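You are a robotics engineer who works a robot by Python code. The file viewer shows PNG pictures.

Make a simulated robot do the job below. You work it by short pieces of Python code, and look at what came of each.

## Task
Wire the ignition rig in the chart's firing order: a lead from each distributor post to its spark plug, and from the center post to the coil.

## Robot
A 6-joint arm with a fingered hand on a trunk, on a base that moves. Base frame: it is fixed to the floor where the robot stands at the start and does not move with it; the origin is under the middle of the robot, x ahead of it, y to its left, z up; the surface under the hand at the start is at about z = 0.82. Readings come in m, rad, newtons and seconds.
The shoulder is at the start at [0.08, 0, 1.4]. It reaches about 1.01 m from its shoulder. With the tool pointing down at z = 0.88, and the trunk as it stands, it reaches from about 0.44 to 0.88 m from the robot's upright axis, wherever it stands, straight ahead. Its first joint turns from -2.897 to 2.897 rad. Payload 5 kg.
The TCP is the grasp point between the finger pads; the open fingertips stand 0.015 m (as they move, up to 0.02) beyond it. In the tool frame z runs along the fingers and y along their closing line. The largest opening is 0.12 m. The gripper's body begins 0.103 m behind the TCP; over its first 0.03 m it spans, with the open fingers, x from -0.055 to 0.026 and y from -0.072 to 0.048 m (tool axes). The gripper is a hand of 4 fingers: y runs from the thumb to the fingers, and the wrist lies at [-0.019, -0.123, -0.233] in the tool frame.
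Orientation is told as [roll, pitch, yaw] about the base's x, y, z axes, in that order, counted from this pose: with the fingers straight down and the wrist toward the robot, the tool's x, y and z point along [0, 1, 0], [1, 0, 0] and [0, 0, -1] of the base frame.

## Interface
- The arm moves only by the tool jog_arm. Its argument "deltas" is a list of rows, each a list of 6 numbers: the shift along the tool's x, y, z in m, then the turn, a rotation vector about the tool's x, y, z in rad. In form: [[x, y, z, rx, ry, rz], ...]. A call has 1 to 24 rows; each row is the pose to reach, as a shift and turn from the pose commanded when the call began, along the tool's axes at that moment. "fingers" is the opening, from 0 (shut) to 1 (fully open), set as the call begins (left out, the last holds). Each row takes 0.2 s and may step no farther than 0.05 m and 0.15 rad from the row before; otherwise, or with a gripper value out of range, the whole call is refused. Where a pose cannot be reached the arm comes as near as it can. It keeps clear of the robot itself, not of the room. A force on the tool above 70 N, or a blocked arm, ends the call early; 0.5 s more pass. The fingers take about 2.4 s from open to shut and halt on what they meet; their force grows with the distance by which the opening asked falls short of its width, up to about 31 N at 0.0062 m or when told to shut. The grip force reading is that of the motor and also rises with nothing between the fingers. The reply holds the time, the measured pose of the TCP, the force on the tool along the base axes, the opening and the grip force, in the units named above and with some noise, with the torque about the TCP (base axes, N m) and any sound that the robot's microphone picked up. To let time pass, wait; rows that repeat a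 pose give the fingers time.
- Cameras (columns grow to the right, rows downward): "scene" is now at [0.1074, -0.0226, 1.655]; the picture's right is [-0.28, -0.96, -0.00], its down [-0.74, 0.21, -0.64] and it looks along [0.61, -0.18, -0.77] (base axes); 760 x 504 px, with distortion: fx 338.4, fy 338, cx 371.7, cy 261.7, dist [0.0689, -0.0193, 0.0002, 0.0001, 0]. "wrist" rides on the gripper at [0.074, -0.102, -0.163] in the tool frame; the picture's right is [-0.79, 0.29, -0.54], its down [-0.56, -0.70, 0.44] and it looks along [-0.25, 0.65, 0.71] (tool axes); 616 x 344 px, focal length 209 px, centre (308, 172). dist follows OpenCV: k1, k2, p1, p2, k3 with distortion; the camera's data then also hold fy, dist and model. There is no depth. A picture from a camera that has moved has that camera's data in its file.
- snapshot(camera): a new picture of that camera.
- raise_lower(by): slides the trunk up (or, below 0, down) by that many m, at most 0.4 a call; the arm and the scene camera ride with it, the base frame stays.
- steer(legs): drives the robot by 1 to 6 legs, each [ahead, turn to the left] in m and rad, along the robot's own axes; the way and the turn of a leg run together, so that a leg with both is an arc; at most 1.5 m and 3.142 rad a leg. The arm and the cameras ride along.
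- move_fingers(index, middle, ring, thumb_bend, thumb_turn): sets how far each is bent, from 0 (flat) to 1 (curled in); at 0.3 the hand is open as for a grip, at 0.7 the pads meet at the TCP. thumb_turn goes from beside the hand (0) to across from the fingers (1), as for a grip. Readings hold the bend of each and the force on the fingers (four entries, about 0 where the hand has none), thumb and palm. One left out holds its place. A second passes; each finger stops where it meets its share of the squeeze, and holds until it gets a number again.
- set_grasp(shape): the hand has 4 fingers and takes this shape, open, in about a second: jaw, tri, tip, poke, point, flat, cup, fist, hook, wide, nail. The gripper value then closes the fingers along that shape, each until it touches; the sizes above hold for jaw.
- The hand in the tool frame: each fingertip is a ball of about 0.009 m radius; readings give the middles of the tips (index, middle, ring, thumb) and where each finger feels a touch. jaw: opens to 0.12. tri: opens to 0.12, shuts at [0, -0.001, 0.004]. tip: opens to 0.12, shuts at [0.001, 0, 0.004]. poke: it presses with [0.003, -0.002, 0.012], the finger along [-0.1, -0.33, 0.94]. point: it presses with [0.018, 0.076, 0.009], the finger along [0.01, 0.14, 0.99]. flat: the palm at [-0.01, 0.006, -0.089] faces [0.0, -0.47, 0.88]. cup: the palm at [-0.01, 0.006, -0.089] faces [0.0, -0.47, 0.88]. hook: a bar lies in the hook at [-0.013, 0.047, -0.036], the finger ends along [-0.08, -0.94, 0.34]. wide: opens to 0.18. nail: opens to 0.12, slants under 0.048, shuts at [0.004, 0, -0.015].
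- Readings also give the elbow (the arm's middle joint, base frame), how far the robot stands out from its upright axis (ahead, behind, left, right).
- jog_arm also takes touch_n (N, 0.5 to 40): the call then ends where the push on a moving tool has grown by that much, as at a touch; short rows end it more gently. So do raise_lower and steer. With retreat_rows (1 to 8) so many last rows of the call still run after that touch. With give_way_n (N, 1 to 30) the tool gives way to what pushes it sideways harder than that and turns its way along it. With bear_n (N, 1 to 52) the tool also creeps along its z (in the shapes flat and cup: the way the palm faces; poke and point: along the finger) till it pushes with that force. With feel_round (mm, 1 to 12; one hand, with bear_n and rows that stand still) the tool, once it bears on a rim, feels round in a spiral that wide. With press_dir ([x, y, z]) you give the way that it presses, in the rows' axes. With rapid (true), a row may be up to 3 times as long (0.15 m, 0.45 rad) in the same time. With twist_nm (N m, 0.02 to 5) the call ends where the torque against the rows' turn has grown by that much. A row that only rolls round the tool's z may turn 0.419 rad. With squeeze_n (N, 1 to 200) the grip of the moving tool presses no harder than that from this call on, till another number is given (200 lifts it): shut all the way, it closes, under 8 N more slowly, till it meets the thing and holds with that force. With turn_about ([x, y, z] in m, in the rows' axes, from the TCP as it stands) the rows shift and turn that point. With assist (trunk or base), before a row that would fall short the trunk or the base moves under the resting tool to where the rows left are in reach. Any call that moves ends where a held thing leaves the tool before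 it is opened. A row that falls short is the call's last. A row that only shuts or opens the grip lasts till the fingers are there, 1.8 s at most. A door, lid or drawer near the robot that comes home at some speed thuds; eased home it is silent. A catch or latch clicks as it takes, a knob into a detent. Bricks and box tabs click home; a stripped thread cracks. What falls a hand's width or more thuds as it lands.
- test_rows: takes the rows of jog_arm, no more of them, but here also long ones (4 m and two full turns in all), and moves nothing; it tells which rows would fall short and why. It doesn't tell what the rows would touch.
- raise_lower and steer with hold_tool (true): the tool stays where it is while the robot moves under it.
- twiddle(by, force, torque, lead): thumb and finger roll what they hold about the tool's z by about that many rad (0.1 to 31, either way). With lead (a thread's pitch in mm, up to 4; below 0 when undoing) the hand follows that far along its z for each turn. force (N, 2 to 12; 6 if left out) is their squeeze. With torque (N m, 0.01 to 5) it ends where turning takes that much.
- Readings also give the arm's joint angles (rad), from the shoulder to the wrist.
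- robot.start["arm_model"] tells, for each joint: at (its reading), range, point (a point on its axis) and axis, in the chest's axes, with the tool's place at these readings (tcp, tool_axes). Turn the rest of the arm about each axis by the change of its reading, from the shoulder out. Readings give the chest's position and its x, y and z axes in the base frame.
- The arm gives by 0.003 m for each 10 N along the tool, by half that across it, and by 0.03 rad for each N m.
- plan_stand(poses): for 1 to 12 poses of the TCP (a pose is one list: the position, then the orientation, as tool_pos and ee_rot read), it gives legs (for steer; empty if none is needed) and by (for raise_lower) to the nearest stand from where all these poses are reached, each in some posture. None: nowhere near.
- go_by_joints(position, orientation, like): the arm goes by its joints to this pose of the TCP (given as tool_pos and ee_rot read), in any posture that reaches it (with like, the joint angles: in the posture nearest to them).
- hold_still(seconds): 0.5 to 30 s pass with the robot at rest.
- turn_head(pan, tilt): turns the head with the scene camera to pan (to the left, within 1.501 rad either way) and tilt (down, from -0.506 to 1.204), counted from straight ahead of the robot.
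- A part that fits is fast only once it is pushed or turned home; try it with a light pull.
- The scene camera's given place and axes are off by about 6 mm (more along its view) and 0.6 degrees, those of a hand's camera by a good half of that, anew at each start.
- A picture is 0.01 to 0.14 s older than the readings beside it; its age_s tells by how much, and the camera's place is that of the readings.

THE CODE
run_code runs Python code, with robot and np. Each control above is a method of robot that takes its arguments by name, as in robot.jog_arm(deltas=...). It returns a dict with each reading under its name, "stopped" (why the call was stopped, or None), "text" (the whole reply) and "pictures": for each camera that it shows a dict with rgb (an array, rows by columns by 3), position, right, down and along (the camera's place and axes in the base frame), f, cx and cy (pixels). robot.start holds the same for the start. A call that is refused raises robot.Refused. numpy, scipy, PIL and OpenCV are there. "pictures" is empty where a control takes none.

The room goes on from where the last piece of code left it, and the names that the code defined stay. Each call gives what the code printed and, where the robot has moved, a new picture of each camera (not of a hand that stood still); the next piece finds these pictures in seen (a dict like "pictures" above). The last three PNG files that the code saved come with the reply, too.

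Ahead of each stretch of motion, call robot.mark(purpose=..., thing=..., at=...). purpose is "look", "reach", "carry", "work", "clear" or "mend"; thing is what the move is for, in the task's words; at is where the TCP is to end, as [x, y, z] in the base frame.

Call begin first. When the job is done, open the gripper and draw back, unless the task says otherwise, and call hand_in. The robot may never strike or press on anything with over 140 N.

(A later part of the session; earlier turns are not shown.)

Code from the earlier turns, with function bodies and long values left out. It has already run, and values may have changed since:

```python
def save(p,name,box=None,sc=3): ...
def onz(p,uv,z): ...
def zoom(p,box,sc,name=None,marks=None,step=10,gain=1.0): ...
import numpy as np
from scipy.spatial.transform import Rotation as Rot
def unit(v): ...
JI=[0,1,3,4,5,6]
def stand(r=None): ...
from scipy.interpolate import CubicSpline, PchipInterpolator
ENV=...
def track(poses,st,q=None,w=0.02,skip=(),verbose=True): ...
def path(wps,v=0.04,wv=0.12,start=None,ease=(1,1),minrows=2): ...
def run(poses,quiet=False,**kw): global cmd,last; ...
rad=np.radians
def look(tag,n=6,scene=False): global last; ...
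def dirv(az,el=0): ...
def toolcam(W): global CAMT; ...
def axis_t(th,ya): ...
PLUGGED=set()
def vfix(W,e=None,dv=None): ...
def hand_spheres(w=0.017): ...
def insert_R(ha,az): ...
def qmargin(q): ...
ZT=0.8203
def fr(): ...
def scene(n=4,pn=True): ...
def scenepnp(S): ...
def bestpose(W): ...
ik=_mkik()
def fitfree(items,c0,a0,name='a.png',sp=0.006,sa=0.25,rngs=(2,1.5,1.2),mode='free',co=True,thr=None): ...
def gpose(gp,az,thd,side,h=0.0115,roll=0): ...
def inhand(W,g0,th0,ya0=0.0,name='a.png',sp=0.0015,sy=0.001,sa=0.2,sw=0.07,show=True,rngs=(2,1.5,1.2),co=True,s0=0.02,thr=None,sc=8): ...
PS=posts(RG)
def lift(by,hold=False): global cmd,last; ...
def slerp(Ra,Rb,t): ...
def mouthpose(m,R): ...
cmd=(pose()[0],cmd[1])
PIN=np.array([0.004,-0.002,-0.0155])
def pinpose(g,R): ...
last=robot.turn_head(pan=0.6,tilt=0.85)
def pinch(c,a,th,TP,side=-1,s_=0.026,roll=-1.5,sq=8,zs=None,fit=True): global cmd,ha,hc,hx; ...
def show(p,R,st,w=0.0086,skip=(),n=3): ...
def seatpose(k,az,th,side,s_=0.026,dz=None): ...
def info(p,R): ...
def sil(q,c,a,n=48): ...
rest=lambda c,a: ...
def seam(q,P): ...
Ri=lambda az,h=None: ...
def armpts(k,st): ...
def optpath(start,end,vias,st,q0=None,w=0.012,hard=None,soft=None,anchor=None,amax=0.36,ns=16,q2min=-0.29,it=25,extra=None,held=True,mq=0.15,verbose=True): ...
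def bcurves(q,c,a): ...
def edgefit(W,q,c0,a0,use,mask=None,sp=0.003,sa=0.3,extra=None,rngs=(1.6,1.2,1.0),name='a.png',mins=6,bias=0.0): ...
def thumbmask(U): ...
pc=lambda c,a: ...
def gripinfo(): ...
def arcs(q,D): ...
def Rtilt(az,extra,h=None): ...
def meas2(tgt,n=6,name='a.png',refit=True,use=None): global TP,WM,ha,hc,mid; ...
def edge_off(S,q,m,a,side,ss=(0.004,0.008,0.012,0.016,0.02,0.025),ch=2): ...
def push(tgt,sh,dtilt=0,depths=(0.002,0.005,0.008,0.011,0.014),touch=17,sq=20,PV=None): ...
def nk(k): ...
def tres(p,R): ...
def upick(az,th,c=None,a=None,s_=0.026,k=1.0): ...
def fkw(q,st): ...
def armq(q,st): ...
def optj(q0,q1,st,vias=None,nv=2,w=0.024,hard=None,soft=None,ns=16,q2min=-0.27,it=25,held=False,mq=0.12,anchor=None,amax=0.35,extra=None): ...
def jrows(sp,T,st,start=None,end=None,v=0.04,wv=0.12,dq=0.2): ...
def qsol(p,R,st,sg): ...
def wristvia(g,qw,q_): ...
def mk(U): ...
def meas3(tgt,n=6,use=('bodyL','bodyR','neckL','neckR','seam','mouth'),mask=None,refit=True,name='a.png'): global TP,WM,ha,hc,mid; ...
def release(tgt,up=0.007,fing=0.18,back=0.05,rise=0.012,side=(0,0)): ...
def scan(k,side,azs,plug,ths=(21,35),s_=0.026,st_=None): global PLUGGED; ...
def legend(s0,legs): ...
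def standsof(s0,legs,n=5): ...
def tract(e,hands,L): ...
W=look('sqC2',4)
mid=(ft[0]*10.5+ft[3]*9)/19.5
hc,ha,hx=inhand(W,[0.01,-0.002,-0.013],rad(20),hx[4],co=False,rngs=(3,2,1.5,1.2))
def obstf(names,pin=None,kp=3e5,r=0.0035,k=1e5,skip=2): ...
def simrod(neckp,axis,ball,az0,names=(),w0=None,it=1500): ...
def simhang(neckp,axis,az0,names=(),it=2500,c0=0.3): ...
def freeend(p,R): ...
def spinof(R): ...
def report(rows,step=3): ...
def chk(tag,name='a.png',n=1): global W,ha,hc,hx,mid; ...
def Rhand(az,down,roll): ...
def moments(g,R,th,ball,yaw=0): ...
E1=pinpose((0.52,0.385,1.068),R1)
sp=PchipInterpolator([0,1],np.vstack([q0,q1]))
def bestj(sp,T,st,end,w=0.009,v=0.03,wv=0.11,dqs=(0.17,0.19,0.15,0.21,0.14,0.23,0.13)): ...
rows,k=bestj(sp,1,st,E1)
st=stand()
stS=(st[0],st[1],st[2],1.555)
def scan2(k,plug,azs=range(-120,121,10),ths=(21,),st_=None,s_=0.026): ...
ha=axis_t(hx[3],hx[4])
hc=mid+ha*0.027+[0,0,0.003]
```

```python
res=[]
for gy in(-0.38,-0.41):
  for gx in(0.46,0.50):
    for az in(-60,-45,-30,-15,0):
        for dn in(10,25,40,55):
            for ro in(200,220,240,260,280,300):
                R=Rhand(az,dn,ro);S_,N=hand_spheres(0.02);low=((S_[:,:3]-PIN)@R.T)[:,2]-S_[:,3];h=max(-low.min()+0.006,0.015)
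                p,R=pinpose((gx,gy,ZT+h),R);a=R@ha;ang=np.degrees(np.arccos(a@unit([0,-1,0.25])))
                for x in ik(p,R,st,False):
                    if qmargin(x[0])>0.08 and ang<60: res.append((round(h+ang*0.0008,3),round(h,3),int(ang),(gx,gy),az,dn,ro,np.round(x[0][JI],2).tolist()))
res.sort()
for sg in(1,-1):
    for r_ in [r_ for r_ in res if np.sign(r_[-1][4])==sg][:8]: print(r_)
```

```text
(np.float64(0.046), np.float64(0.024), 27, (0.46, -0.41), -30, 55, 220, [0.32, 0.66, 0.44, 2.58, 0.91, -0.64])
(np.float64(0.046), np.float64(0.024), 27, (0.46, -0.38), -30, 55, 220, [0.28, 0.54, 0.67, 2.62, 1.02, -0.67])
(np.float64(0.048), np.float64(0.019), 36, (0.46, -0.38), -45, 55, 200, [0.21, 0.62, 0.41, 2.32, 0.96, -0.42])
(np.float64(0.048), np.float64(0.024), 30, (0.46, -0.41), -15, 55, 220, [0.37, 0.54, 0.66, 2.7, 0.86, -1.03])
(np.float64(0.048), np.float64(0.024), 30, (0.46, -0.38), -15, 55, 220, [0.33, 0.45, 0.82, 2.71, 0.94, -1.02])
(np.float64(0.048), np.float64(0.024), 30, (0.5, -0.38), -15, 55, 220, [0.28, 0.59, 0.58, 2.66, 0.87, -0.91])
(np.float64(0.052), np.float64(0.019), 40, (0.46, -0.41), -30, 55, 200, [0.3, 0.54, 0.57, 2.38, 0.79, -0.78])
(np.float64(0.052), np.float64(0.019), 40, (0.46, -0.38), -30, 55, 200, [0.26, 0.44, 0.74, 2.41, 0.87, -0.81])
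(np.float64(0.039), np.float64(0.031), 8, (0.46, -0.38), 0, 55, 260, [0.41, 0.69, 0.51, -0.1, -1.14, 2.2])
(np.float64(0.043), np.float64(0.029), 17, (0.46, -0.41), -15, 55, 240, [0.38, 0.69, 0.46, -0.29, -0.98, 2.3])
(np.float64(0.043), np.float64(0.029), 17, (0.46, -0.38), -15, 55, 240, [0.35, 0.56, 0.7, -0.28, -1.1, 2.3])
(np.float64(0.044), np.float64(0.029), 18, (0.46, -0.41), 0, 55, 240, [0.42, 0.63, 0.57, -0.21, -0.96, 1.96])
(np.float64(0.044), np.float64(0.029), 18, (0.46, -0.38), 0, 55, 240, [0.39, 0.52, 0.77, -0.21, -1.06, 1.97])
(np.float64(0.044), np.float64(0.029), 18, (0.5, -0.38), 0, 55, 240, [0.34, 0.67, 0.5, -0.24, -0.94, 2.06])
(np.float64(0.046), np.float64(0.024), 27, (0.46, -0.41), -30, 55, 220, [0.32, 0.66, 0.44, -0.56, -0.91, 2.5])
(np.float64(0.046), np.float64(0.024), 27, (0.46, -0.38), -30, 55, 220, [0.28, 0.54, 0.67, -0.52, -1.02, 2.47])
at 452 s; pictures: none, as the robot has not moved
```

```python
WP=[((0.50,0.375,1.17),-15,-8,62),((0.47,0.31,1.31),-32,-5,108),((0.45,0.16,1.375),-42,-3,135),((0.46,0.02,1.35),-42,0,160),((0.47,-0.10,1.275),-40,5,185),((0.475,-0.25,1.17),-38,18,205),((0.475,-0.38,1.03),-34,36,216),((0.47,-0.45,0.905),-30,52,220)]
Q=[]
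for g,az,dn,ro in WP:
    p,R=pinpose(g,Rhand(az,dn,ro));print(az,dn,ro,info(p,R),np.round(freeend(p,R),2));show(p,R,st,w=0.009,n=2)
```

```text
-15 -8 62 boot azm 93 tilt 65 | fingers az -15 down -8 [0.51 0.2  0.8 ]
   [0.514 0.369 1.176] [-1.21 -0.04  1.46 -2.56 -1.05  1.71] m0.23 | [-1.21 -0.04  1.46  0.58  1.05 -1.43] m0.23 [(0.126, 'cab_c', 'thumb'), (0.1315, 'cab_e', 'thumb')]
-32 -5 108 boot azm 81 tilt 109 | fingers az -32 down -5 [0.45 0.19 0.88]
   [0.481 0.298 1.312] [-1.32  0.11  1.66 -2.27 -1.54  1.76] m0.38 | [-1.32  0.11  1.66  0.87  1.54 -1.38] m0.38 [(0.2054, 'cab_e', 'thumb'), (0.2065, 'cab_c', 'thumb')]
-42 -3 135 boot azm 80 tilt 134 | fingers az -42 down -3 [0.43 0.08 0.92]
   [0.459 0.146 1.374] [-1.12  0.08  1.96 -2.16 -1.63  1.92] m0.35 | [-1.12  0.08  1.96  0.98  1.63 -1.22] m0.35 [(0.2691, 'cab_e', 'wrist'), (0.2699, 'cab_c', 'wrist')]
-42 0 160 boot azm 101 tilt 155 | fingers az -42 down 0 [ 0.47 -0.03  0.88]
   [0.469 0.007 1.347] [-0.83  0.04  2.1  -1.84 -1.6   2.28] m0.31 | [-0.83  0.04  2.1   1.31  1.6  -0.87] m0.31 [(0.2536, 'cab_e', 'wrist'), (0.2636, 'cab_c', 'wrist')]
-40 5 185 boot azm 170 tilt 163 | fingers az -40 down 5 [ 0.53 -0.11  0.8 ]
   [ 0.48  -0.111  1.27 ] [-0.51 -0.    2.12 -1.39 -1.51  2.6 ] m0.27 | [-0.51 -0.    2.12  1.75  1.51 -0.55] m0.27 [(0.2708, 'cab_b', 'fore'), (0.2727, 'cab_e', 'fore')]
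-38 18 205 boot azm -137 tilt 152 | fingers az -38 down 18 [ 0.52 -0.21  0.7 ]
   [ 0.485 -0.258  1.161] [-0.06  0.07  1.99 -0.82 -1.36  2.56] m0.34 | [-0.06  0.07  1.99  2.32  1.36 -0.58] m0.34 [(0.2859, 'chart', 'thumb'), (0.3016, 'table', 'palm')]
-34 36 216 boot azm -111 tilt 141 | fingers az -34 down 36 [ 0.5  -0.31  0.57]
   [ 0.484 -0.385  1.017] [ 0.25  0.29  1.5  -0.49 -1.26  2.38] m0.56 | [ 0.25  0.29  1.5   2.66  1.26 -0.76] m0.21 [(0.1771, 'table', 'curl'), (0.2166, 'chart', 'thumb')]
-30 52 220 boot azm -94 tilt 133 | fingers az -30 down 52 [ 0.48 -0.37  0.45]
   [ 0.476 -0.452  0.89 ] [ 0.36  0.63  0.69 -0.48 -1.03  2.35] m0.65 | [ 0.36  0.63  0.69  2.66  1.03 -0.79] m0.20 [(0.0679, 'table', 'curl'), (0.1533, 'foot', 'thumb')]
at 452 s; pictures: none, as the robot has not moved
```

```python
q0=np.array(last['joint angles'])
WP=[((0.505,0.375,1.17),-15,-8,62),((0.475,0.31,1.31),-32,-5,108),((0.455,0.17,1.38),-42,-3,135),((0.46,0.03,1.365),-42,0,158)]
Qs=np.vstack([q0]+[qsol(*pinpose(g,Rhand(az,dn,ro)),st,1) for g,az,dn,ro in WP]);tk=np.r_[0,np.cumsum(np.abs(np.diff(Qs,axis=0)).max(1)**0.7)];sp=PchipInterpolator(tk,Qs)
E1=pinpose(WP[-1][0],Rhand(*WP[-1][1:]));rows,k=bestj(sp,tk[-1],st,E1,v=0.032,wv=0.125);report(rows,3)
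if k['margin']>0.05:
    robot.mark(purpose="mend",thing="lead for plug 3: lay it down to take its jointed end first",at=[0.47,-0.45,0.85])
    r=run(rows,squeeze_n=17);fr();t_=chk('cC5','b.png',n=4)
    S=scene();save(S,'c.png',sc=2)
```

```text
rows 24 joint margin 0.21 (2, 1) max dq 0.17 end q [-0.85  0.05  0.    2.11  1.28  1.59 -0.93] 
 clear [(0.0878, 'table', 'cam', 0), (0.0958, 'board', 'cam', 0), (0.0959, 'rig', 'thumb', 0), (0.1094, 'cab_c', 'ttip', 3), (0.1133, 'cab_a', 'thumb', 0), (0.1193, 'cab_e', 'thumb', 0)]
[0.519 0.386 1.071] boot azm 111 tilt 33 | fingers az 1 down -11 spin 79 free [0.59  0.202 0.751]
[0.512 0.388 1.118] boot azm 100 tilt 47 | fingers az -8 down -10 spin 86 free [0.545 0.201 0.772]
[0.505 0.373 1.177] boot azm 93 tilt 67 | fingers az -16 down -8 spin 90 free [0.513 0.199 0.799]
[0.496 0.353 1.249] boot azm 86 tilt 87 | fingers az -24 down -8 spin 97 free [0.486 0.199 0.843]
[0.478 0.317 1.305] boot azm 81 tilt 106 | fingers az -31 down -6 spin 102 free [0.459 0.192 0.874]
[0.464 0.241 1.35 ] boot azm 79 tilt 123 | fingers az -38 down -3 spin 108 free [0.444 0.141 0.901]
[0.455 0.154 1.383] boot azm 80 tilt 136 | fingers az -42 down -3 spin 117 free [0.442 0.076 0.923]
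[0.458 0.061 1.375] boot azm 91 tilt 150 | fingers az -43 down -1 spin 130 free [0.459 0.005 0.905]
[0.46  0.03  1.365] boot azm 98 tilt 154 | fingers az -42 down -0 spin 137 free [ 0.468 -0.025  0.895]
t 457.3 stop None pos [0.4669 0.0172 1.3643] err [-2.4  0.1  2.3] [ 0.    -0.003  0.006] F [0.3, 0.3, -0.8] w 0.009 gf 17.2
   {'touch': [[0.0051, 0.0058, -0.0154], None, None, [0.0027, -0.0111, -0.0164]], "joints allow a turn about the tool's z of": [1.396, -1.222]}
  fingers [17.3, 0.0, 0.1, 0.0, 17.3, 0.1] [0.0052, 0.0115, -0.0152] [0.0023, -0.0178, -0.0154] [[0.0051, 0.0058, -0.0154], None, None, [0.0027, -0.0111, -0.0164]]
inhand pt [ 11.6  -1.  -12.3] th -25.1 yaw -0.8 sd [0.26 0.43 0.6 ] [0.9 1.1] mouth [ 29.7  -1.2 -20.8] n 40 2 rms 0.16
s 25.7 off [2.6 1.1 5.4] theta -25.1 yaw -0.8
at 458 s; pictures: scene, wrist, b.png, c.png
```

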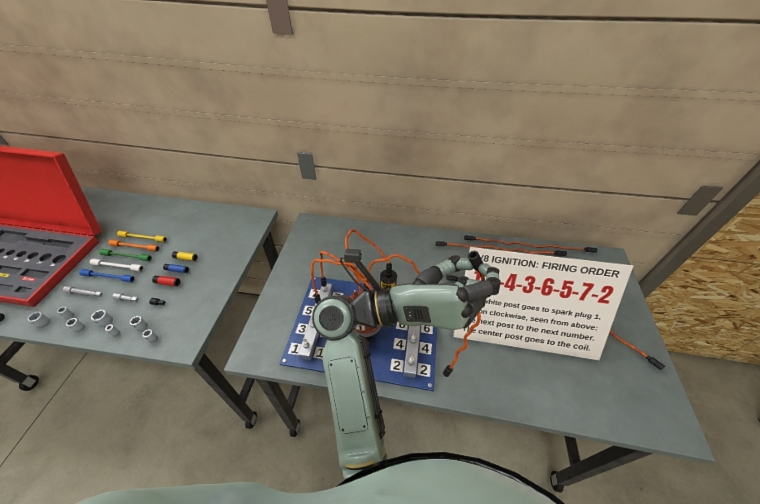

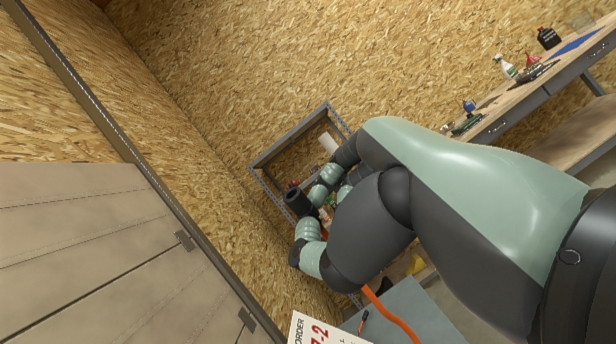

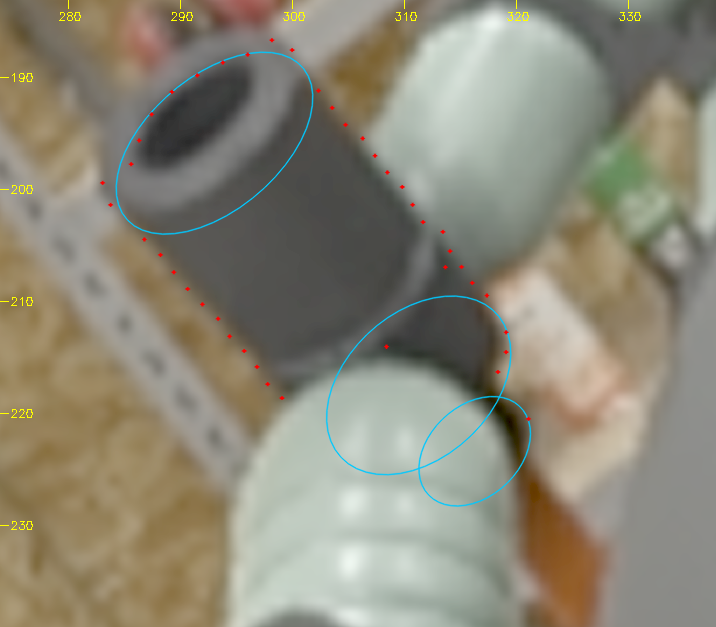

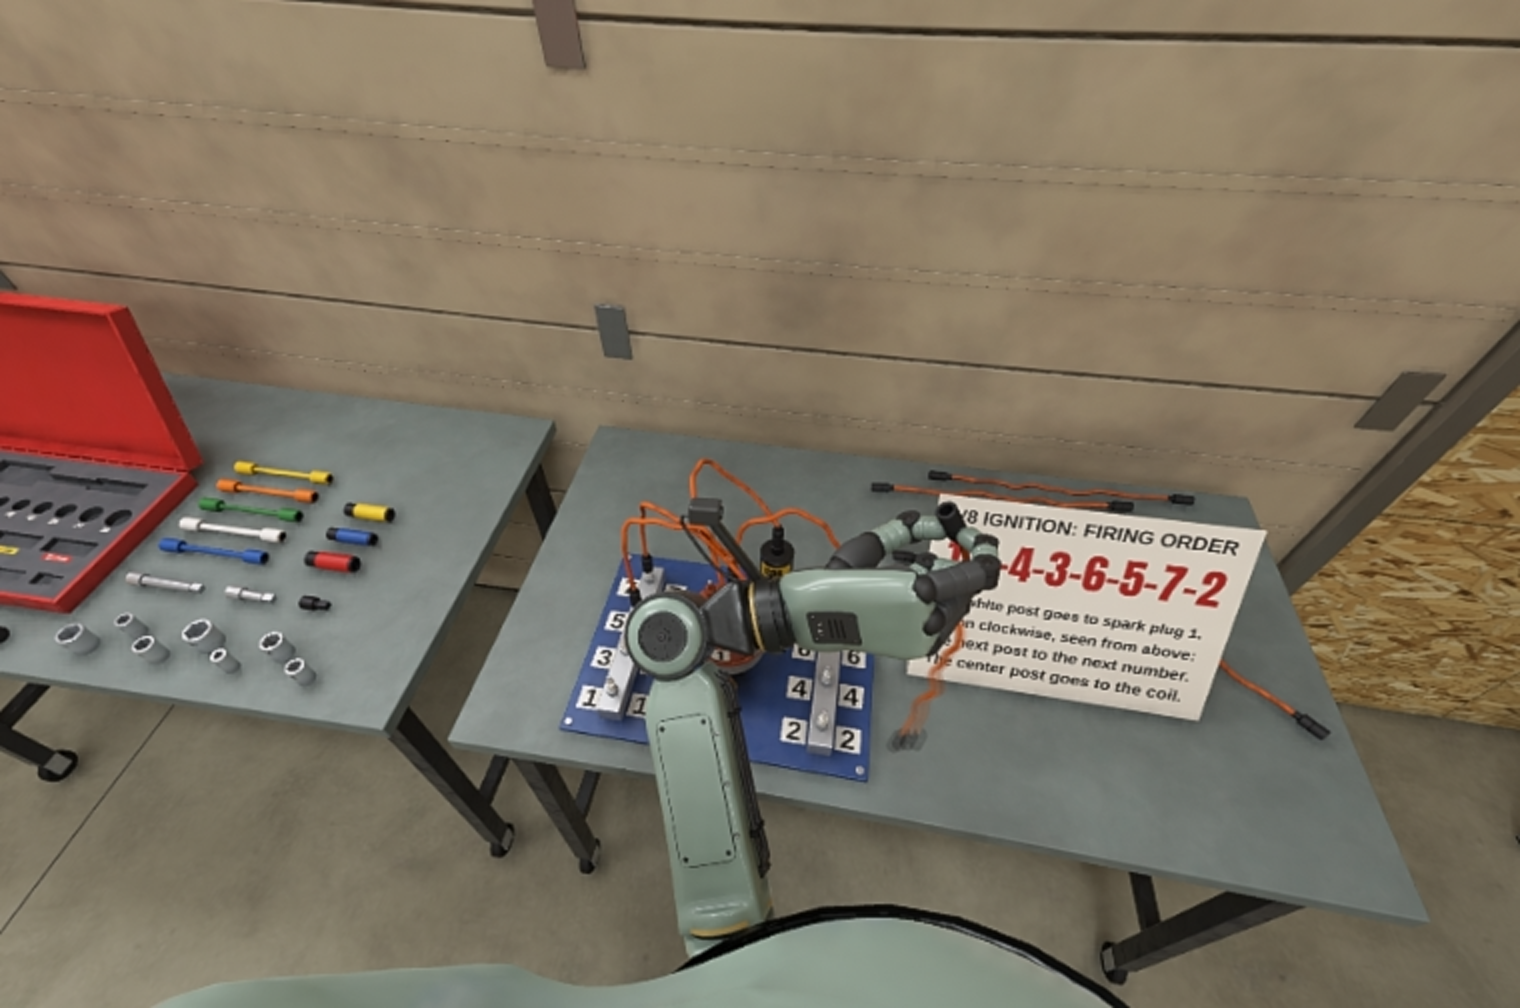

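```python
scenepnp(S);qs=vfix(S);print(onz(qs,(454,372),0.92),onz(qs,(454,372),0.90))
q0=np.array(last['joint angles'])
WP=[((0.462,-0.045,1.275),-41,4,178),((0.468,-0.19,1.195),-39,14,198),((0.472,-0.335,1.07),-37,31,214),((0.472,-0.425,0.955),-35,44,224),((0.47,-0.45,0.903),-35,48,228)]
Qs=np.vstack([q0]+[qsol(*pinpose(g,Rhand(az,dn,ro)),st,1) for g,az,dn,ro in WP]);tk=np.r_[0,np.cumsum(np.abs(np.diff(Qs,axis=0)).max(1)**0.7)];sp=PchipInterpolator(tk,Qs)
E1=pinpose(WP[-1][0],Rhand(*WP[-1][1:]));rows,k=bestj(sp,tk[-1],st,E1,v=0.036,wv=0.125);report(rows,4)
if k['margin']>0.05:
    r=run(rows);fr()
    S=scene();zoom(S,(400,290,700,470),4,'c.png',step=20)
```

```text
[ 0.4729 -0.0077  0.92  ] [ 0.4819 -0.011   0.9   ]
rows 23 joint margin 0.15 (20, 4) max dq 0.16 end q [ 0.36  0.65  0.    0.64  2.71  1.04 -0.59] 
 clear [(0.0622, 'table', 'curl', 22), (0.1537, 'foot', 'thumb', 22), (0.1552, 'chart', 'thumb', 22), (0.2435, 'cab_e', 'wrist', 3), (0.2558, 'cab_b', 'wrist', 5), (0.2565, 'cab_c', 'fore', 3)]
[0.461 0.025 1.356] boot azm 102 tilt 148 | fingers az -41 down -0 spin 139 free [ 0.473 -0.033  0.887]
[ 0.466 -0.059  1.263] boot azm 135 tilt 161 | fingers az -42 down 6 spin 176 free [ 0.506 -0.098  0.793]
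[ 0.472 -0.18   1.2  ] boot azm -170 tilt 161 | fingers az -39 down 13 spin -126 free [ 0.527 -0.17   0.729]
[ 0.471 -0.285  1.114] boot azm -134 tilt 155 | fingers az -38 down 25 spin -83 free [ 0.51  -0.245  0.643]
[ 0.476 -0.383  1.018] boot azm -118 tilt 145 | fingers az -36 down 36 spin -61 free [ 0.506 -0.327  0.551]
[ 0.469 -0.445  0.921] boot azm -109 tilt 138 | fingers az -35 down 47 spin -46 free [ 0.495 -0.373  0.46 ]
[ 0.47  -0.45   0.903] boot azm -110 tilt 137 | fingers az -35 down 48 spin -46 free [ 0.497 -0.376  0.443]
t 466.2 stop None pos [ 0.4774 -0.4521  0.8907] err [0.5 0.7 2. ] [-0.003  0.002  0.006] F [-0.3, 0.4, 0.6] w 0.0082 gf 17.3
   {'touch': [[0.0046, 0.0063, -0.013], None, None, [0.0024, -0.0094, -0.0137]], "joints allow a turn about the tool's z of": [0.175, -1.396]}
  fingers [14.9, 0.1, 0.0, 0.0, 16.1, 0.0] [0.0053, 0.0125, -0.0139] [0.0028, -0.0168, -0.0168] [[0.0046, 0.0063, -0.013], None, None, [0.0024, -0.0094, -0.0137]]
at 466 s; pictures: scene, wrist, c.png
```

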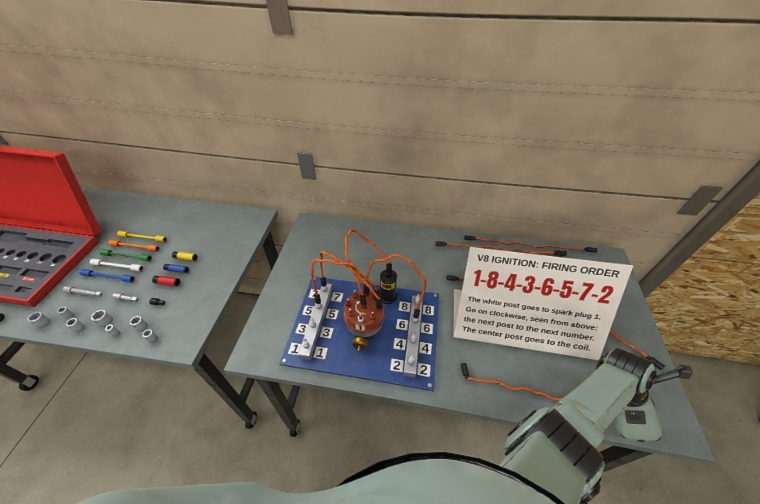

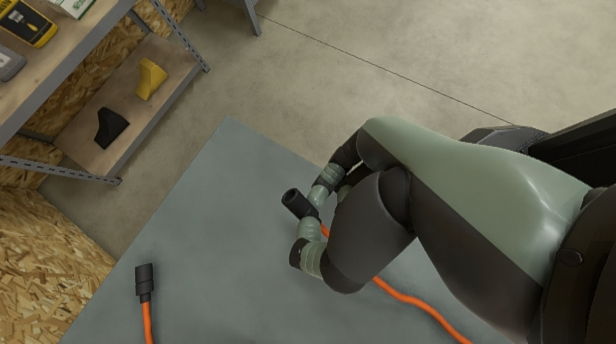

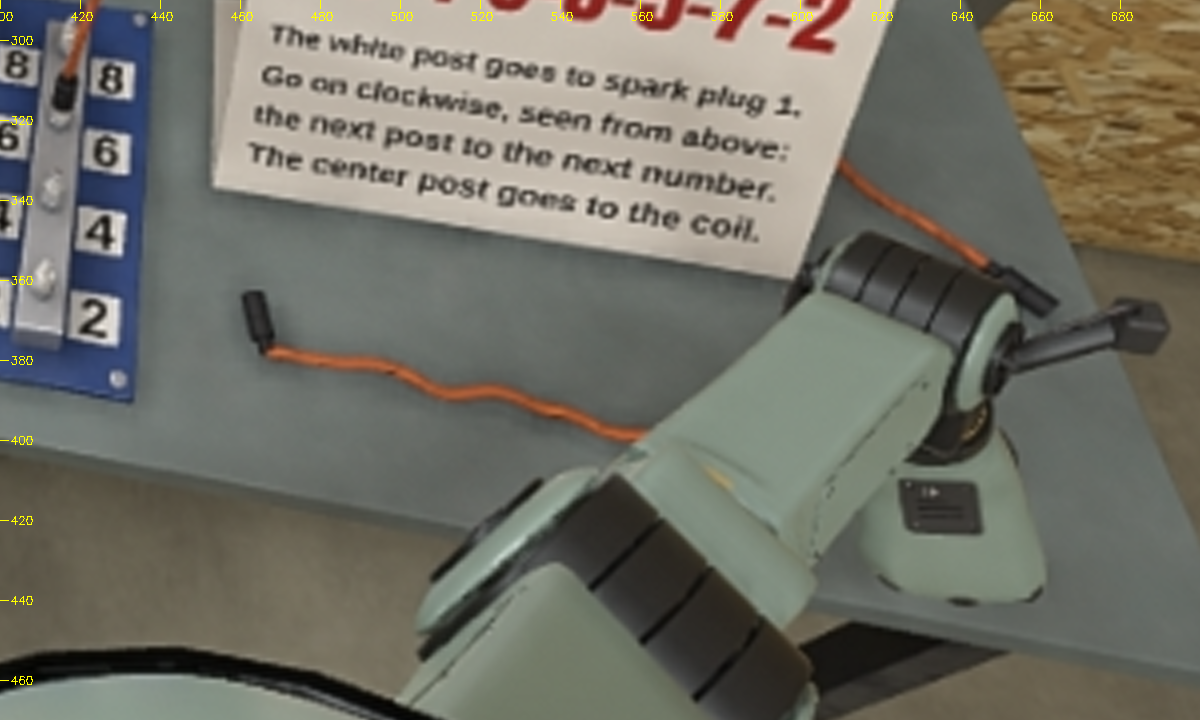

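```python
lift(-0.045);st=stand()
E2=pinpose((0.468,-0.51,0.852),Rhand(-38,46,230));show(*E2,st,w=0.024)
rows=path([E2],v=0.022);k=track(rows,st,w=0.009)
if k and k['margin']>0.05:
    run(rows);fr();S=scene();zoom(S,(400,290,700,470),4,'c.png',step=20)
```

```text
t 467.4 stop None pos [ 0.4773 -0.4525  0.847 ] err [0.4 0.3 3.3] [-0.002  0.002  0.007] F [0.4, 0.7, -1.2] w 0.0082 gf 17.0
   {'touch': [[0.0046, 0.0064, -0.0117], None, None, [0.0034, -0.0096, -0.0136]]}
  no ik
out of reach at 2 [ 0.4758 -0.4929  0.8399]
at 467 s; pictures: scene, wrist
```

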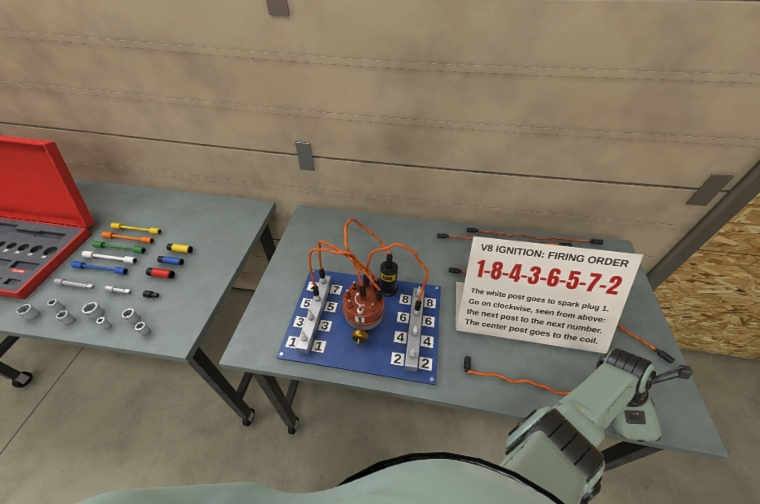

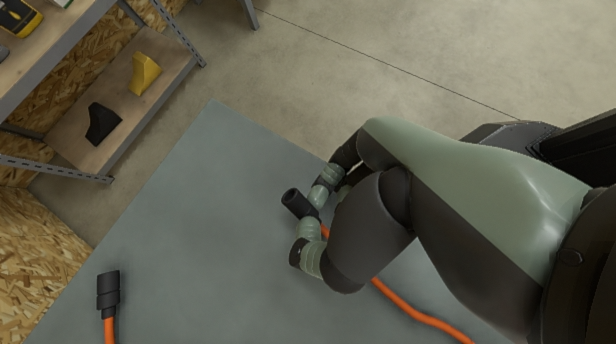

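```python
res=[]
for az in(-35,-45,-55,-65):
    for dn in(25,32,40,48):
        for ro in(205,215,225,235,245):
            R=Rhand(az,dn,ro);p,R=pinpose((0.462,-0.505,0.86),R);S_,N=hand_spheres(0.024);low=(p+S_[:,:3]@R.T)[:,2]-S_[:,3]-ZT
            for x in ik(p,R,st,False):
                if x[0][5]>0 and qmargin(x[0])>0.08 and x[0][3]>0.4 and low.min()>0.006: res.append((round(np.degrees(Rot.from_matrix(R@cmd[1].T).magnitude())),az,dn,ro,round(low.min(),3),np.round(x[0][JI],2).tolist()))
res.sort();print(res[:4])
if res:
    E2=pinpose((0.462,-0.505,0.86),Rhand(*res[0][1:4]));rows=path([E2],v=0.022,wv=0.1);k=track(rows,st,w=0.009)
    if k and k['margin']>0.05:
        run(rows);fr();S=scene();zoom(S,(400,290,700,470),4,'c.png',step=20)
```

```text
[(9, -35, 40, 225, np.float64(0.011), [0.44, 0.74, 0.42, 2.64, 0.74, -0.54]), (15, -35, 40, 215, np.float64(0.011), [0.42, 0.69, 0.48, 2.5, 0.7, -0.57]), (24, -35, 40, 205, np.float64(0.012), [0.42, 0.65, 0.5, 2.34, 0.63, -0.58])]
rows 5 joint margin 0.19 (2, 4) max dq 0.09 end q [ 0.44  0.74  0.    0.42  2.64  0.74 -0.54] 
 clear [(0.011, 'table', 'curl', 4), (0.1327, 'foot', 'thumb', 0), (0.1348, 'chart', 'thumb', 0), (0.3484, 'board', 'fore', 0), (0.362, 'rig', 'fore', 0), (0.4007, 'cab_b', 'fore', 0)]
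t 468.8 stop None pos [ 0.4697 -0.5111  0.849 ] err [-0.6 -2.   2.2] [ 0.001 -0.006  0.005] F [-0.4, -0.1, -0.2] w 0.0081 gf 16.8
   {'touch': [[0.0055, 0.0061, -0.012], None, None, [0.0029, -0.011, -0.0124]], "joints allow a turn about the tool's z of": [0.175, -0.873]}
  fingers [14.0, 0.1, 0.1, 0.1, 16.2, 0.0] [0.0053, 0.0125, -0.0139] [0.0028, -0.0168, -0.0168] [[0.0055, 0.0061, -0.012], None, None, [0.0029, -0.011, -0.0124]]
at 469 s; pictures: scene, wrist, c.png
```

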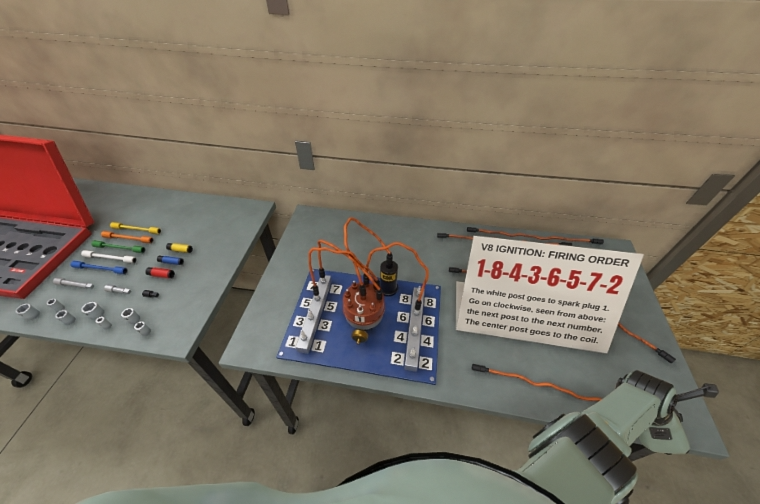

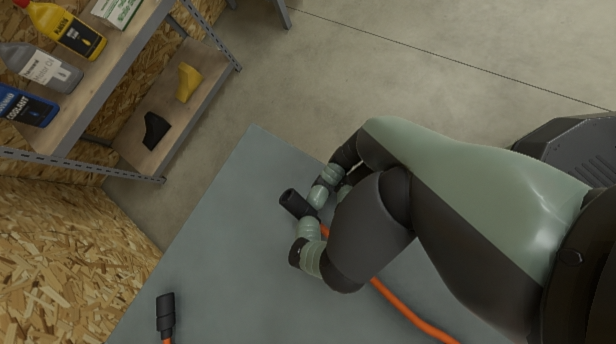

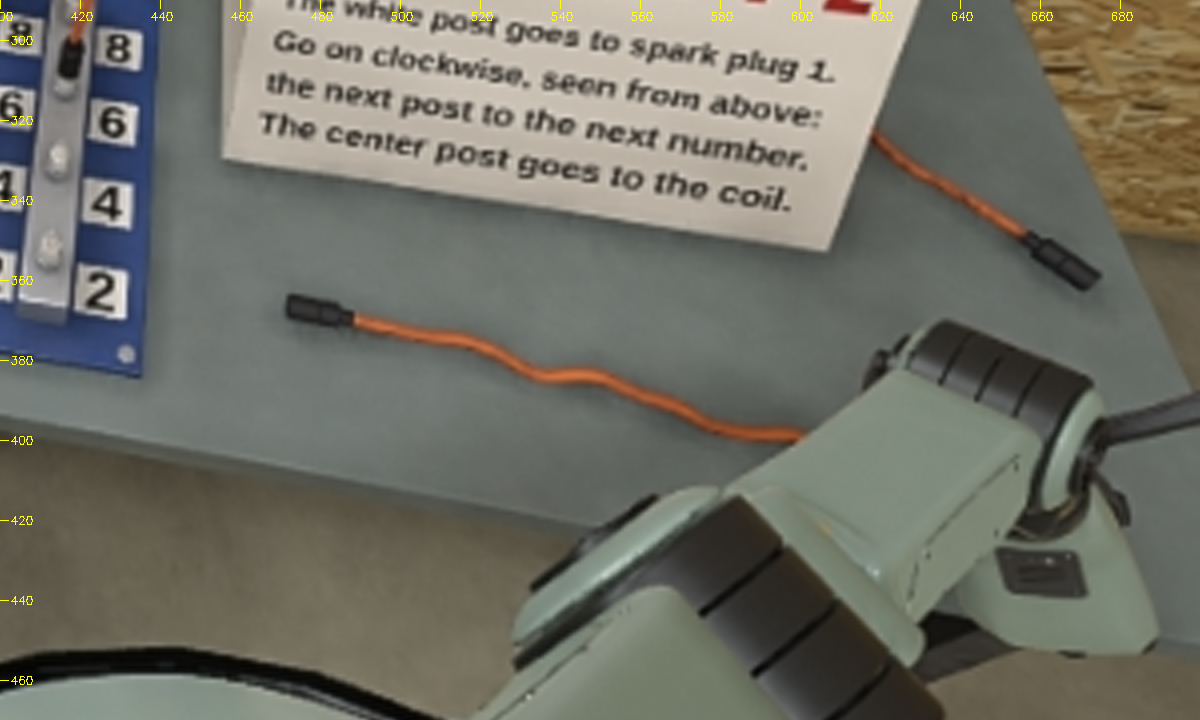

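```python
scenepnp(S);qs=vfix(S);m0=onz(qs,(471.5,366.5),0.829);n0=onz(qs,(488,369.5),0.829);print(m0,n0)
c,a=fitfree([S],m0,unit(m0-n0),mode='flat',co=False,rngs=(2,1.5,1.2))
azB=np.arctan2(a[1],a[0]);pg,Rg=gpose(c-a*0.025,azB,21,-1,h=0.0105,roll=rad(-1.5));hov=(pg+[0,0,0.022],Rg);show(*hov,st,w=0.024);show(pg,Rg,st,w=0.024)
up=(cmd[0]-cmd[1][:,2]*0.022+[0,0,0.012],cmd[1]);pre=(pg+[0,-0.005,0.05],Rg)
sp,T=optj(qsol(*up,st,1),qsol(*pre,st,-1),st,nv=2,hard={'table':0.035,'board':0.03,'chart':0.04,'rig':0.03},q2min=-0.2)
rows=jrows(sp,T,st,start=up,end=pre,v=0.04,wv=0.125,dq=0.2);rows=path([up],v=0.02,ease=(1,0))+rows[1:-1]+path([hov],start=rows[-2],v=0.015,ease=(0,1));k=track(rows,st,w=0.024);print(np.round(k['qs'],2)[::2].tolist());print([np.round(p,2).tolist() for p,R in rows[::3]])
```

```text
[ 0.5182 -0.0632  0.829 ] [ 0.5177 -0.1079  0.829 ]
boot mouth [ 0.5187 -0.0648  0.829 ] axis [0.0312 0.9995 0.    ] az 88.2 el 0.0 sd [0.2 0.2 6. ] [ 0.8 14.3] n [58] rms 0.10
   [ 0.519 -0.087  0.836] [ 0.25  0.21  1.29  0.71 -1.19 -0.71] m0.48 | [ 0.25  0.21  1.29 -2.43  1.19  2.43] m0.43 [(0.0254, 'table', 'thumb'), (0.0668, 'foot', 'index'), (0.0684, 'chart', 'index')]
   [ 0.519 -0.087  0.814] [ 0.25  0.22  1.2   0.73 -1.13 -0.76] m0.49 | [ 0.25  0.22  1.2  -2.41  1.13  2.38] m0.45 [(0.0034, 'table', 'thumb'), (0.055, 'foot', 'index'), (0.0576, 'chart', 'index')]
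cost 2.37 in 5s
rows 30 joint margin 0.13 (2, 4) max dq 0.14 end q [ 0.25  0.21  0.    1.29  0.71 -1.19 -0.71] 
 clear [(0.0155, 'table', 'curl', 0), (0.0668, 'foot', 'index', 29), (0.0684, 'chart', 'index', 29), (0.1158, 'board', 'thumb', 29), (0.1673, 'rig', 'ttip', 29), (0.209, 'cab_b', 'index', 29)]
[[0.44, 0.7, 0.0, 0.52, 2.67, 0.79, -0.58], [0.44, 0.58, 0.0, 0.8, 2.73, 0.94, -0.69], [0.41, 0.5, 0.0, 0.84, 2.56, 0.75, -0.68], [0.38, 0.43, 0.0, 0.87, 2.4, 0.57, -0.68], [0.35, 0.37, 0.0, 0.9, 2.23, 0.39, -0.68], [0.35, 0.31, 0.0, 0.94, 2.06, 0.21, -0.68], [0.36, 0.27, 0.0, 0.98, 1.89, 0.03, -0.69], [0.38, 0.23, 0.0, 1.02, 1.69, -0.16, -0.68], [0.4, 0.21, 0.0, 1.07, 1.51, -0.35, -0.68], [0.41, 0.19, 0.0, 1.12, 1.33, -0.53, -0.67], [0.39, 0.19, 0.0, 1.18, 1.17, -0.71, -0.67], [0.36, 0.19, 0.0, 1.24, 1.01, -0.89, -0.67], [0.32, 0.19, 0.0, 1.3, 0.86, -1.07, -0.66], [0.27, 0.2, 0.0, 1.36, 0.72, -1.22, -0.66], [0.26, 0.2, 0.0, 1.3, 0.71, -1.19, -0.7]]
[[0.47, -0.51, 0.85], [0.47, -0.5, 0.87], [0.5, -0.47, 0.87], [0.53, -0.42, 0.88], [0.56, -0.37, 0.89], [0.57, -0.31, 0.89], [0.57, -0.24, 0.89], [0.56, -0.18, 0.88], [0.54, -0.12, 0.87], [0.52, -0.09, 0.85]]
at 469 s; pictures: a.png
```

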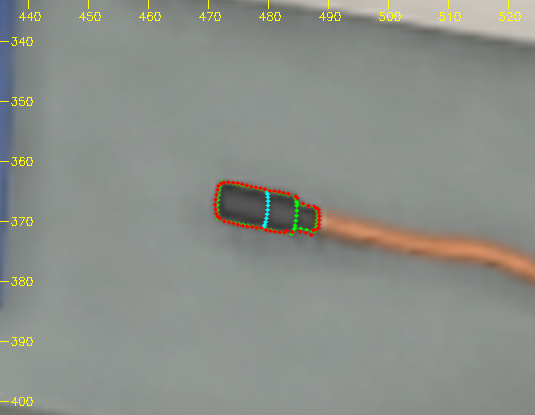

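```python
robot.mark(purpose="clear",thing="lead for plug 3",at=list(map(float,up[0])))
run([cmd]*2,fingers=0.22,quiet=True)
robot.mark(purpose="reach",thing="lead for plug 3, jointed end",at=list(map(float,pg)))
run(rows);W=look('hovC2',4);TP,n=bestpose(W);print(n,np.round((TP[0]-cmd[0])*1000,1))
c1,a1=fitfree([W],c,a,mode='flat',co=False,rngs=(3,2,1.5,1.2))
```

```text
t 478.0 stop None pos [ 0.5165 -0.0859  0.8393] err [-2.4  0.8  3. ] [0.005 0.001 0.009] F [-0.7, -0.3, 0.3] w 0.0274 gf 0.0
   {"joints allow a turn about the tool's z of": [2.793, -0.873]}
162 [-2.7  0.9  2.5]
boot mouth [ 0.5176 -0.0613  0.829 ] axis [-0.0223  0.9998  0.    ] az 91.3 el 0.0 sd [0.1 0.1 6. ] [ 0.3 14.3] n [50] rms 0.15
at 478 s; pictures: scene, wrist, a.png
```

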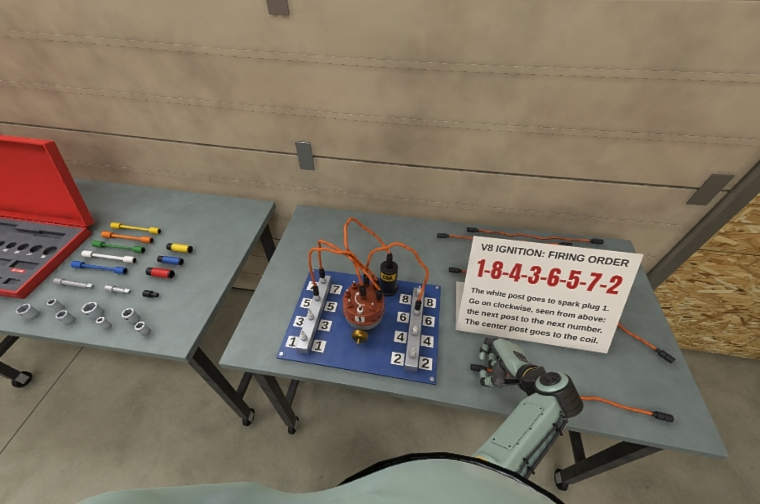

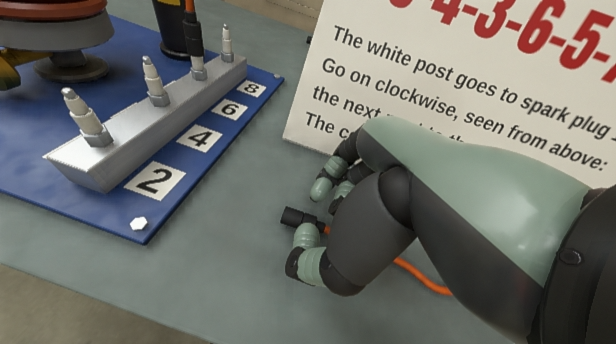

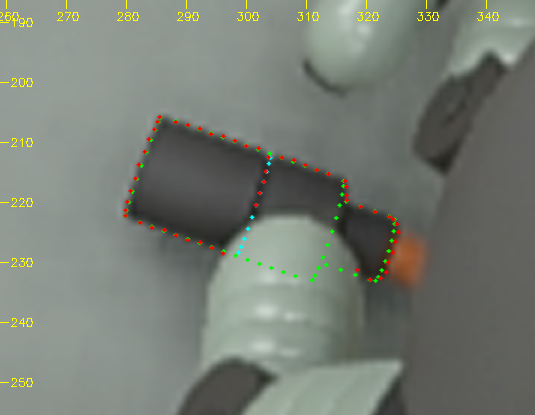

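```python
W=pinch(c1,a1,19,TP,s_=0.026,fit=False);ft=np.array(last['fingertips']);mid=(ft[0]*10.5+ft[3]*9)/19.5
hc,ha,hx=inhand(W,[0.01,-0.002,-0.013],rad(19),0,co=False,rngs=(3,2,1.5,1.2));gripinfo()
```

```text
t 480.1 stop stopped in row 6: the force on the tool changed by as much as was asked; the commanded pose now lies on the row's line, as far along as the tool got pos [ 0.521  -0.0868  0.8157] err [0. 0. 0.] [0. 0. 0.] F [-0.7, -0.1, 1.4] w 0.0269 gf 0.0
   {'touch': [None, None, None, [-0.003, -0.0264, -0.0064]], "joints allow a turn about the tool's z of": [2.618, -0.698], 'stopped in row 6': "the force on the tool changed by as much as was asked; the commanded pose now lies on the row's line, as far along as the tool got"}
[[ 0.5439 -0.0874  0.8313]
 [ 0.4986 -0.0899  0.8315]]
t 482.6 stop None pos [ 0.5227 -0.0862  0.8133] err [ 1.7  0.6 -2.4] [ 0.    -0.002  0.   ] F [0.2, 0.4, 1.2] w 0.0114 gf 5.8
   {'mean force': [-0.62, 0.01, 2.54], 'touch': [[0.0046, 0.0061, -0.0146], None, None, [0.0016, -0.0117, -0.0159]], "joints allow a turn about the tool's z of": [2.618, -0.698]}
  fingers [7.2, 0.1, 0.0, 0.0, 8.0, 0.0] [0.0049, 0.0127, -0.0152] [0.0031, -0.018, -0.0167] [[0.0046, 0.0061, -0.0146], None, None, [0.0016, -0.0117, -0.0159]]
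inhand pt [  9.5  -2.6 -13.5] th 21.7 yaw 1.1 sd [0.23 0.47 0.74] [1.5 1. ] mouth [28.1 -2.2 -6.2] n 34 5 rms 0.12
s 25.9 off [-0.  -1.3  0.2] theta 21.7 yaw 1.1
at 483 s; pictures: scene, wrist, a.png
```

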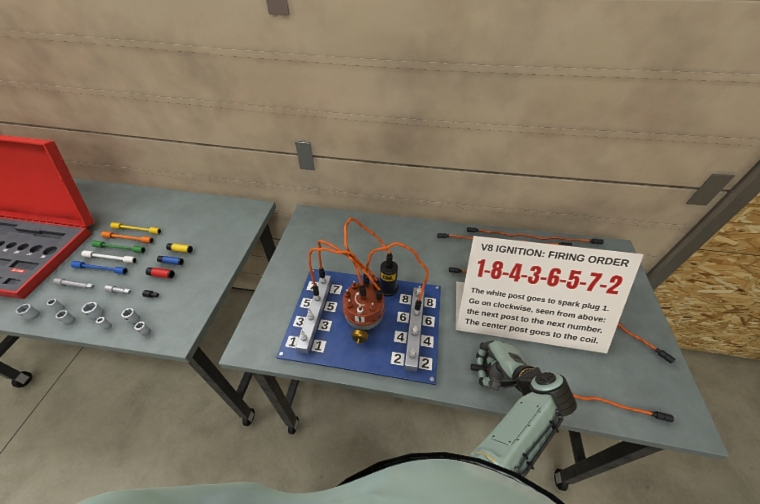

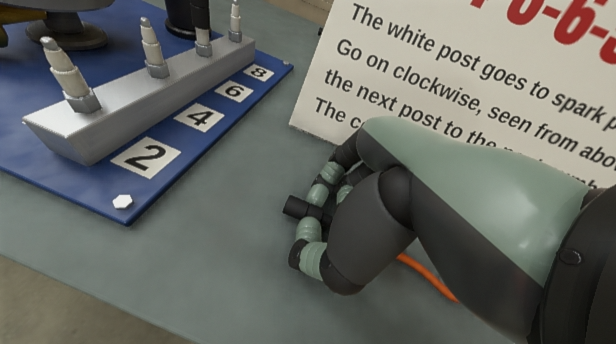

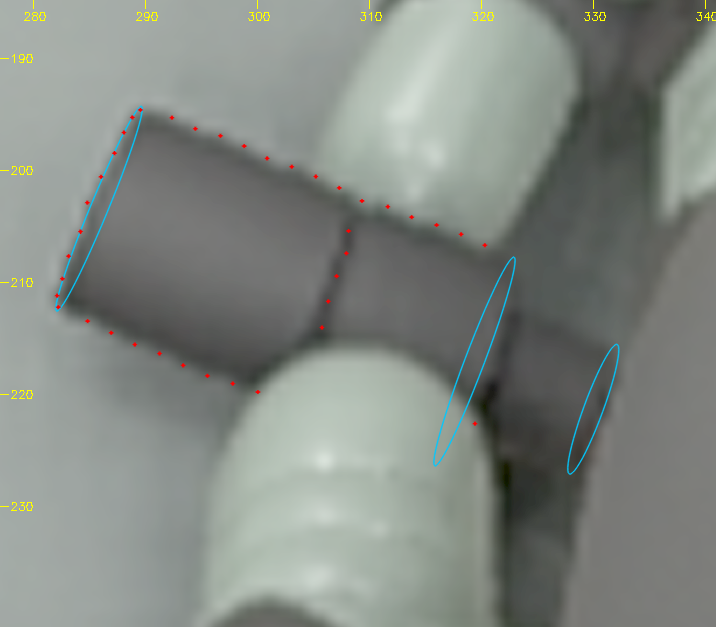

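```python
st=stand();hx[3]=rad(20);hx[4]=0;ha=axis_t(hx[3],0);hc=mid+ha*0.026+[0,0,0.001]
AZ3=-68;R3=insert_R(ha,rad(AZ3));stg=mouthpose(PS['P3']+dirv(rad(125))*0.035+[0,0,0.013],R3);show(*stg,st,n=4)
g0=cmd[0]+cmd[1]@PIN;v1=pinpose(g0+[0,0.003,0.022],cmd[1])
vias=[((0.53,0.03,0.98),slerp(cmd[1],R3,0.35)),((0.535,0.2,1.06),slerp(cmd[1],R3,0.72)),((0.565,0.325,1.045),slerp(cmd[1],R3,0.97))]
vs=optpath(v1,stg,vias,st,q0=qsol(*v1,st,-1),hard={'rig':0.022,'table':0.02,'board':0.02,'chart':0.03},soft={'cab_a':0.012,'cab_b':0.02,'cab_c':0.012,'cab_e':0.004},q2min=-0.22,w=0.009,ns=20,extra=lambda gs,Rs:np.maximum(0,gs[gs[:,1]<9][:,0]-np.interp(gs[:,1],[0,0.25,0.33],[0.545,0.555,0.64]))*150)
rows=path([v1]+vs+[stg],v=0.032,wv=0.12);k=track(rows,st,w=0.009)
for p,R in rows[::3]+[rows[-1]]: print(np.round(p+R@PIN,3),info(p,R))
```

```text
[0.63  0.311 1.021] [-1.16  0.4   1.22 -1.26 -1.26  0.07] m0.67 | [-1.16  0.4   1.22  1.88  1.26 -3.07] m-0.07 [(-0.002, 'cab_c', 'palm'), (0.0082, 'cab_e', 'curl'), (0.0338, 'rig', 'ttip'), (0.0406, 'cab_a', 'thumb')]
cost 2.27 in 12s [[0.547, 0.04, 0.933], [0.549, 0.172, 1.019], [0.566, 0.291, 1.043]]
rows 19 joint margin 0.34 (11, 1) max dq 0.21 end q [-1.16  0.4   0.    1.22 -1.26 -1.26  0.07] 
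 clear [(-0.002, 'cab_c', 'palm', 18), (0.0082, 'cab_e', 'curl', 18), (0.0109, 'cab_a', 'index', 13), (0.0137, 'table', 'thumb', 0), (0.0208, 'rig', 'index', 11), (0.0391, 'cab_b', 'index', 7)]
[ 0.519 -0.087  0.84 ] boot azm 92 tilt 89 | fingers az 87 down 71
[ 0.532 -0.033  0.897] boot azm 97 tilt 78 | fingers az 113 down 82
[0.547 0.047 0.938] boot azm 106 tilt 60 | fingers az -114 down 78
[0.548 0.12  0.992] boot azm 113 tilt 42 | fingers az -83 down 61
[0.551 0.203 1.028] boot azm 119 tilt 24 | fingers az -68 down 44
[0.568 0.294 1.042] boot azm 123 tilt 10 | fingers az -61 down 30
[0.622 0.325 1.022] boot azm 141 tilt 0 | fingers az -68 down 20
[0.622 0.325 1.022] boot azm 141 tilt 0 | fingers az -68 down 20
at 483 s; pictures: none, as the robot has not moved
```

```python
robot.mark(purpose="carry",thing="lead for plug 3 to its distributor post",at=list(map(float,stg[0])))
r=run(rows,squeeze_n=16);fr()
t_=chk('cC6','b.png',n=4);S=scene();zoom(S,(250,200,560,440),4,'c.png',step=20);save(W,'a.png',sc=2)
```

```text
t 486.9 stop None pos [0.6291 0.314  1.0187] err [-1.2  3.  -2. ] [ 0.003  0.001 -0.002] F [0.2, 0.9, 0.2] w 0.0099 gf 7.8
   {'touch': [[0.0044, 0.007, -0.0152], None, None, [0.005, -0.01, -0.0144]], "joints allow a turn about the tool's z of": [0.873, -1.745]}
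  fingers [7.7, 0.1, 0.0, 0.1, 8.2, 0.0] [0.0054, 0.0136, -0.0134] [0.0031, -0.0178, -0.0165] [[0.0044, 0.007, -0.0152], None, None, [0.005, -0.01, -0.0144]]
inhand pt [  6.7  -2.2 -15.3] th 39.8 yaw -2.7 sd [0.45 0.74 1.09] [4.  2.4] mouth [22.1 -3.1 -2.5] n 7 1 rms 0.62
s 21.6 off [ 1.2 -1.2 -1.5] theta 39.8 yaw -2.7
at 487 s; pictures: scene, wrist, b.png, c.png, a.png
```

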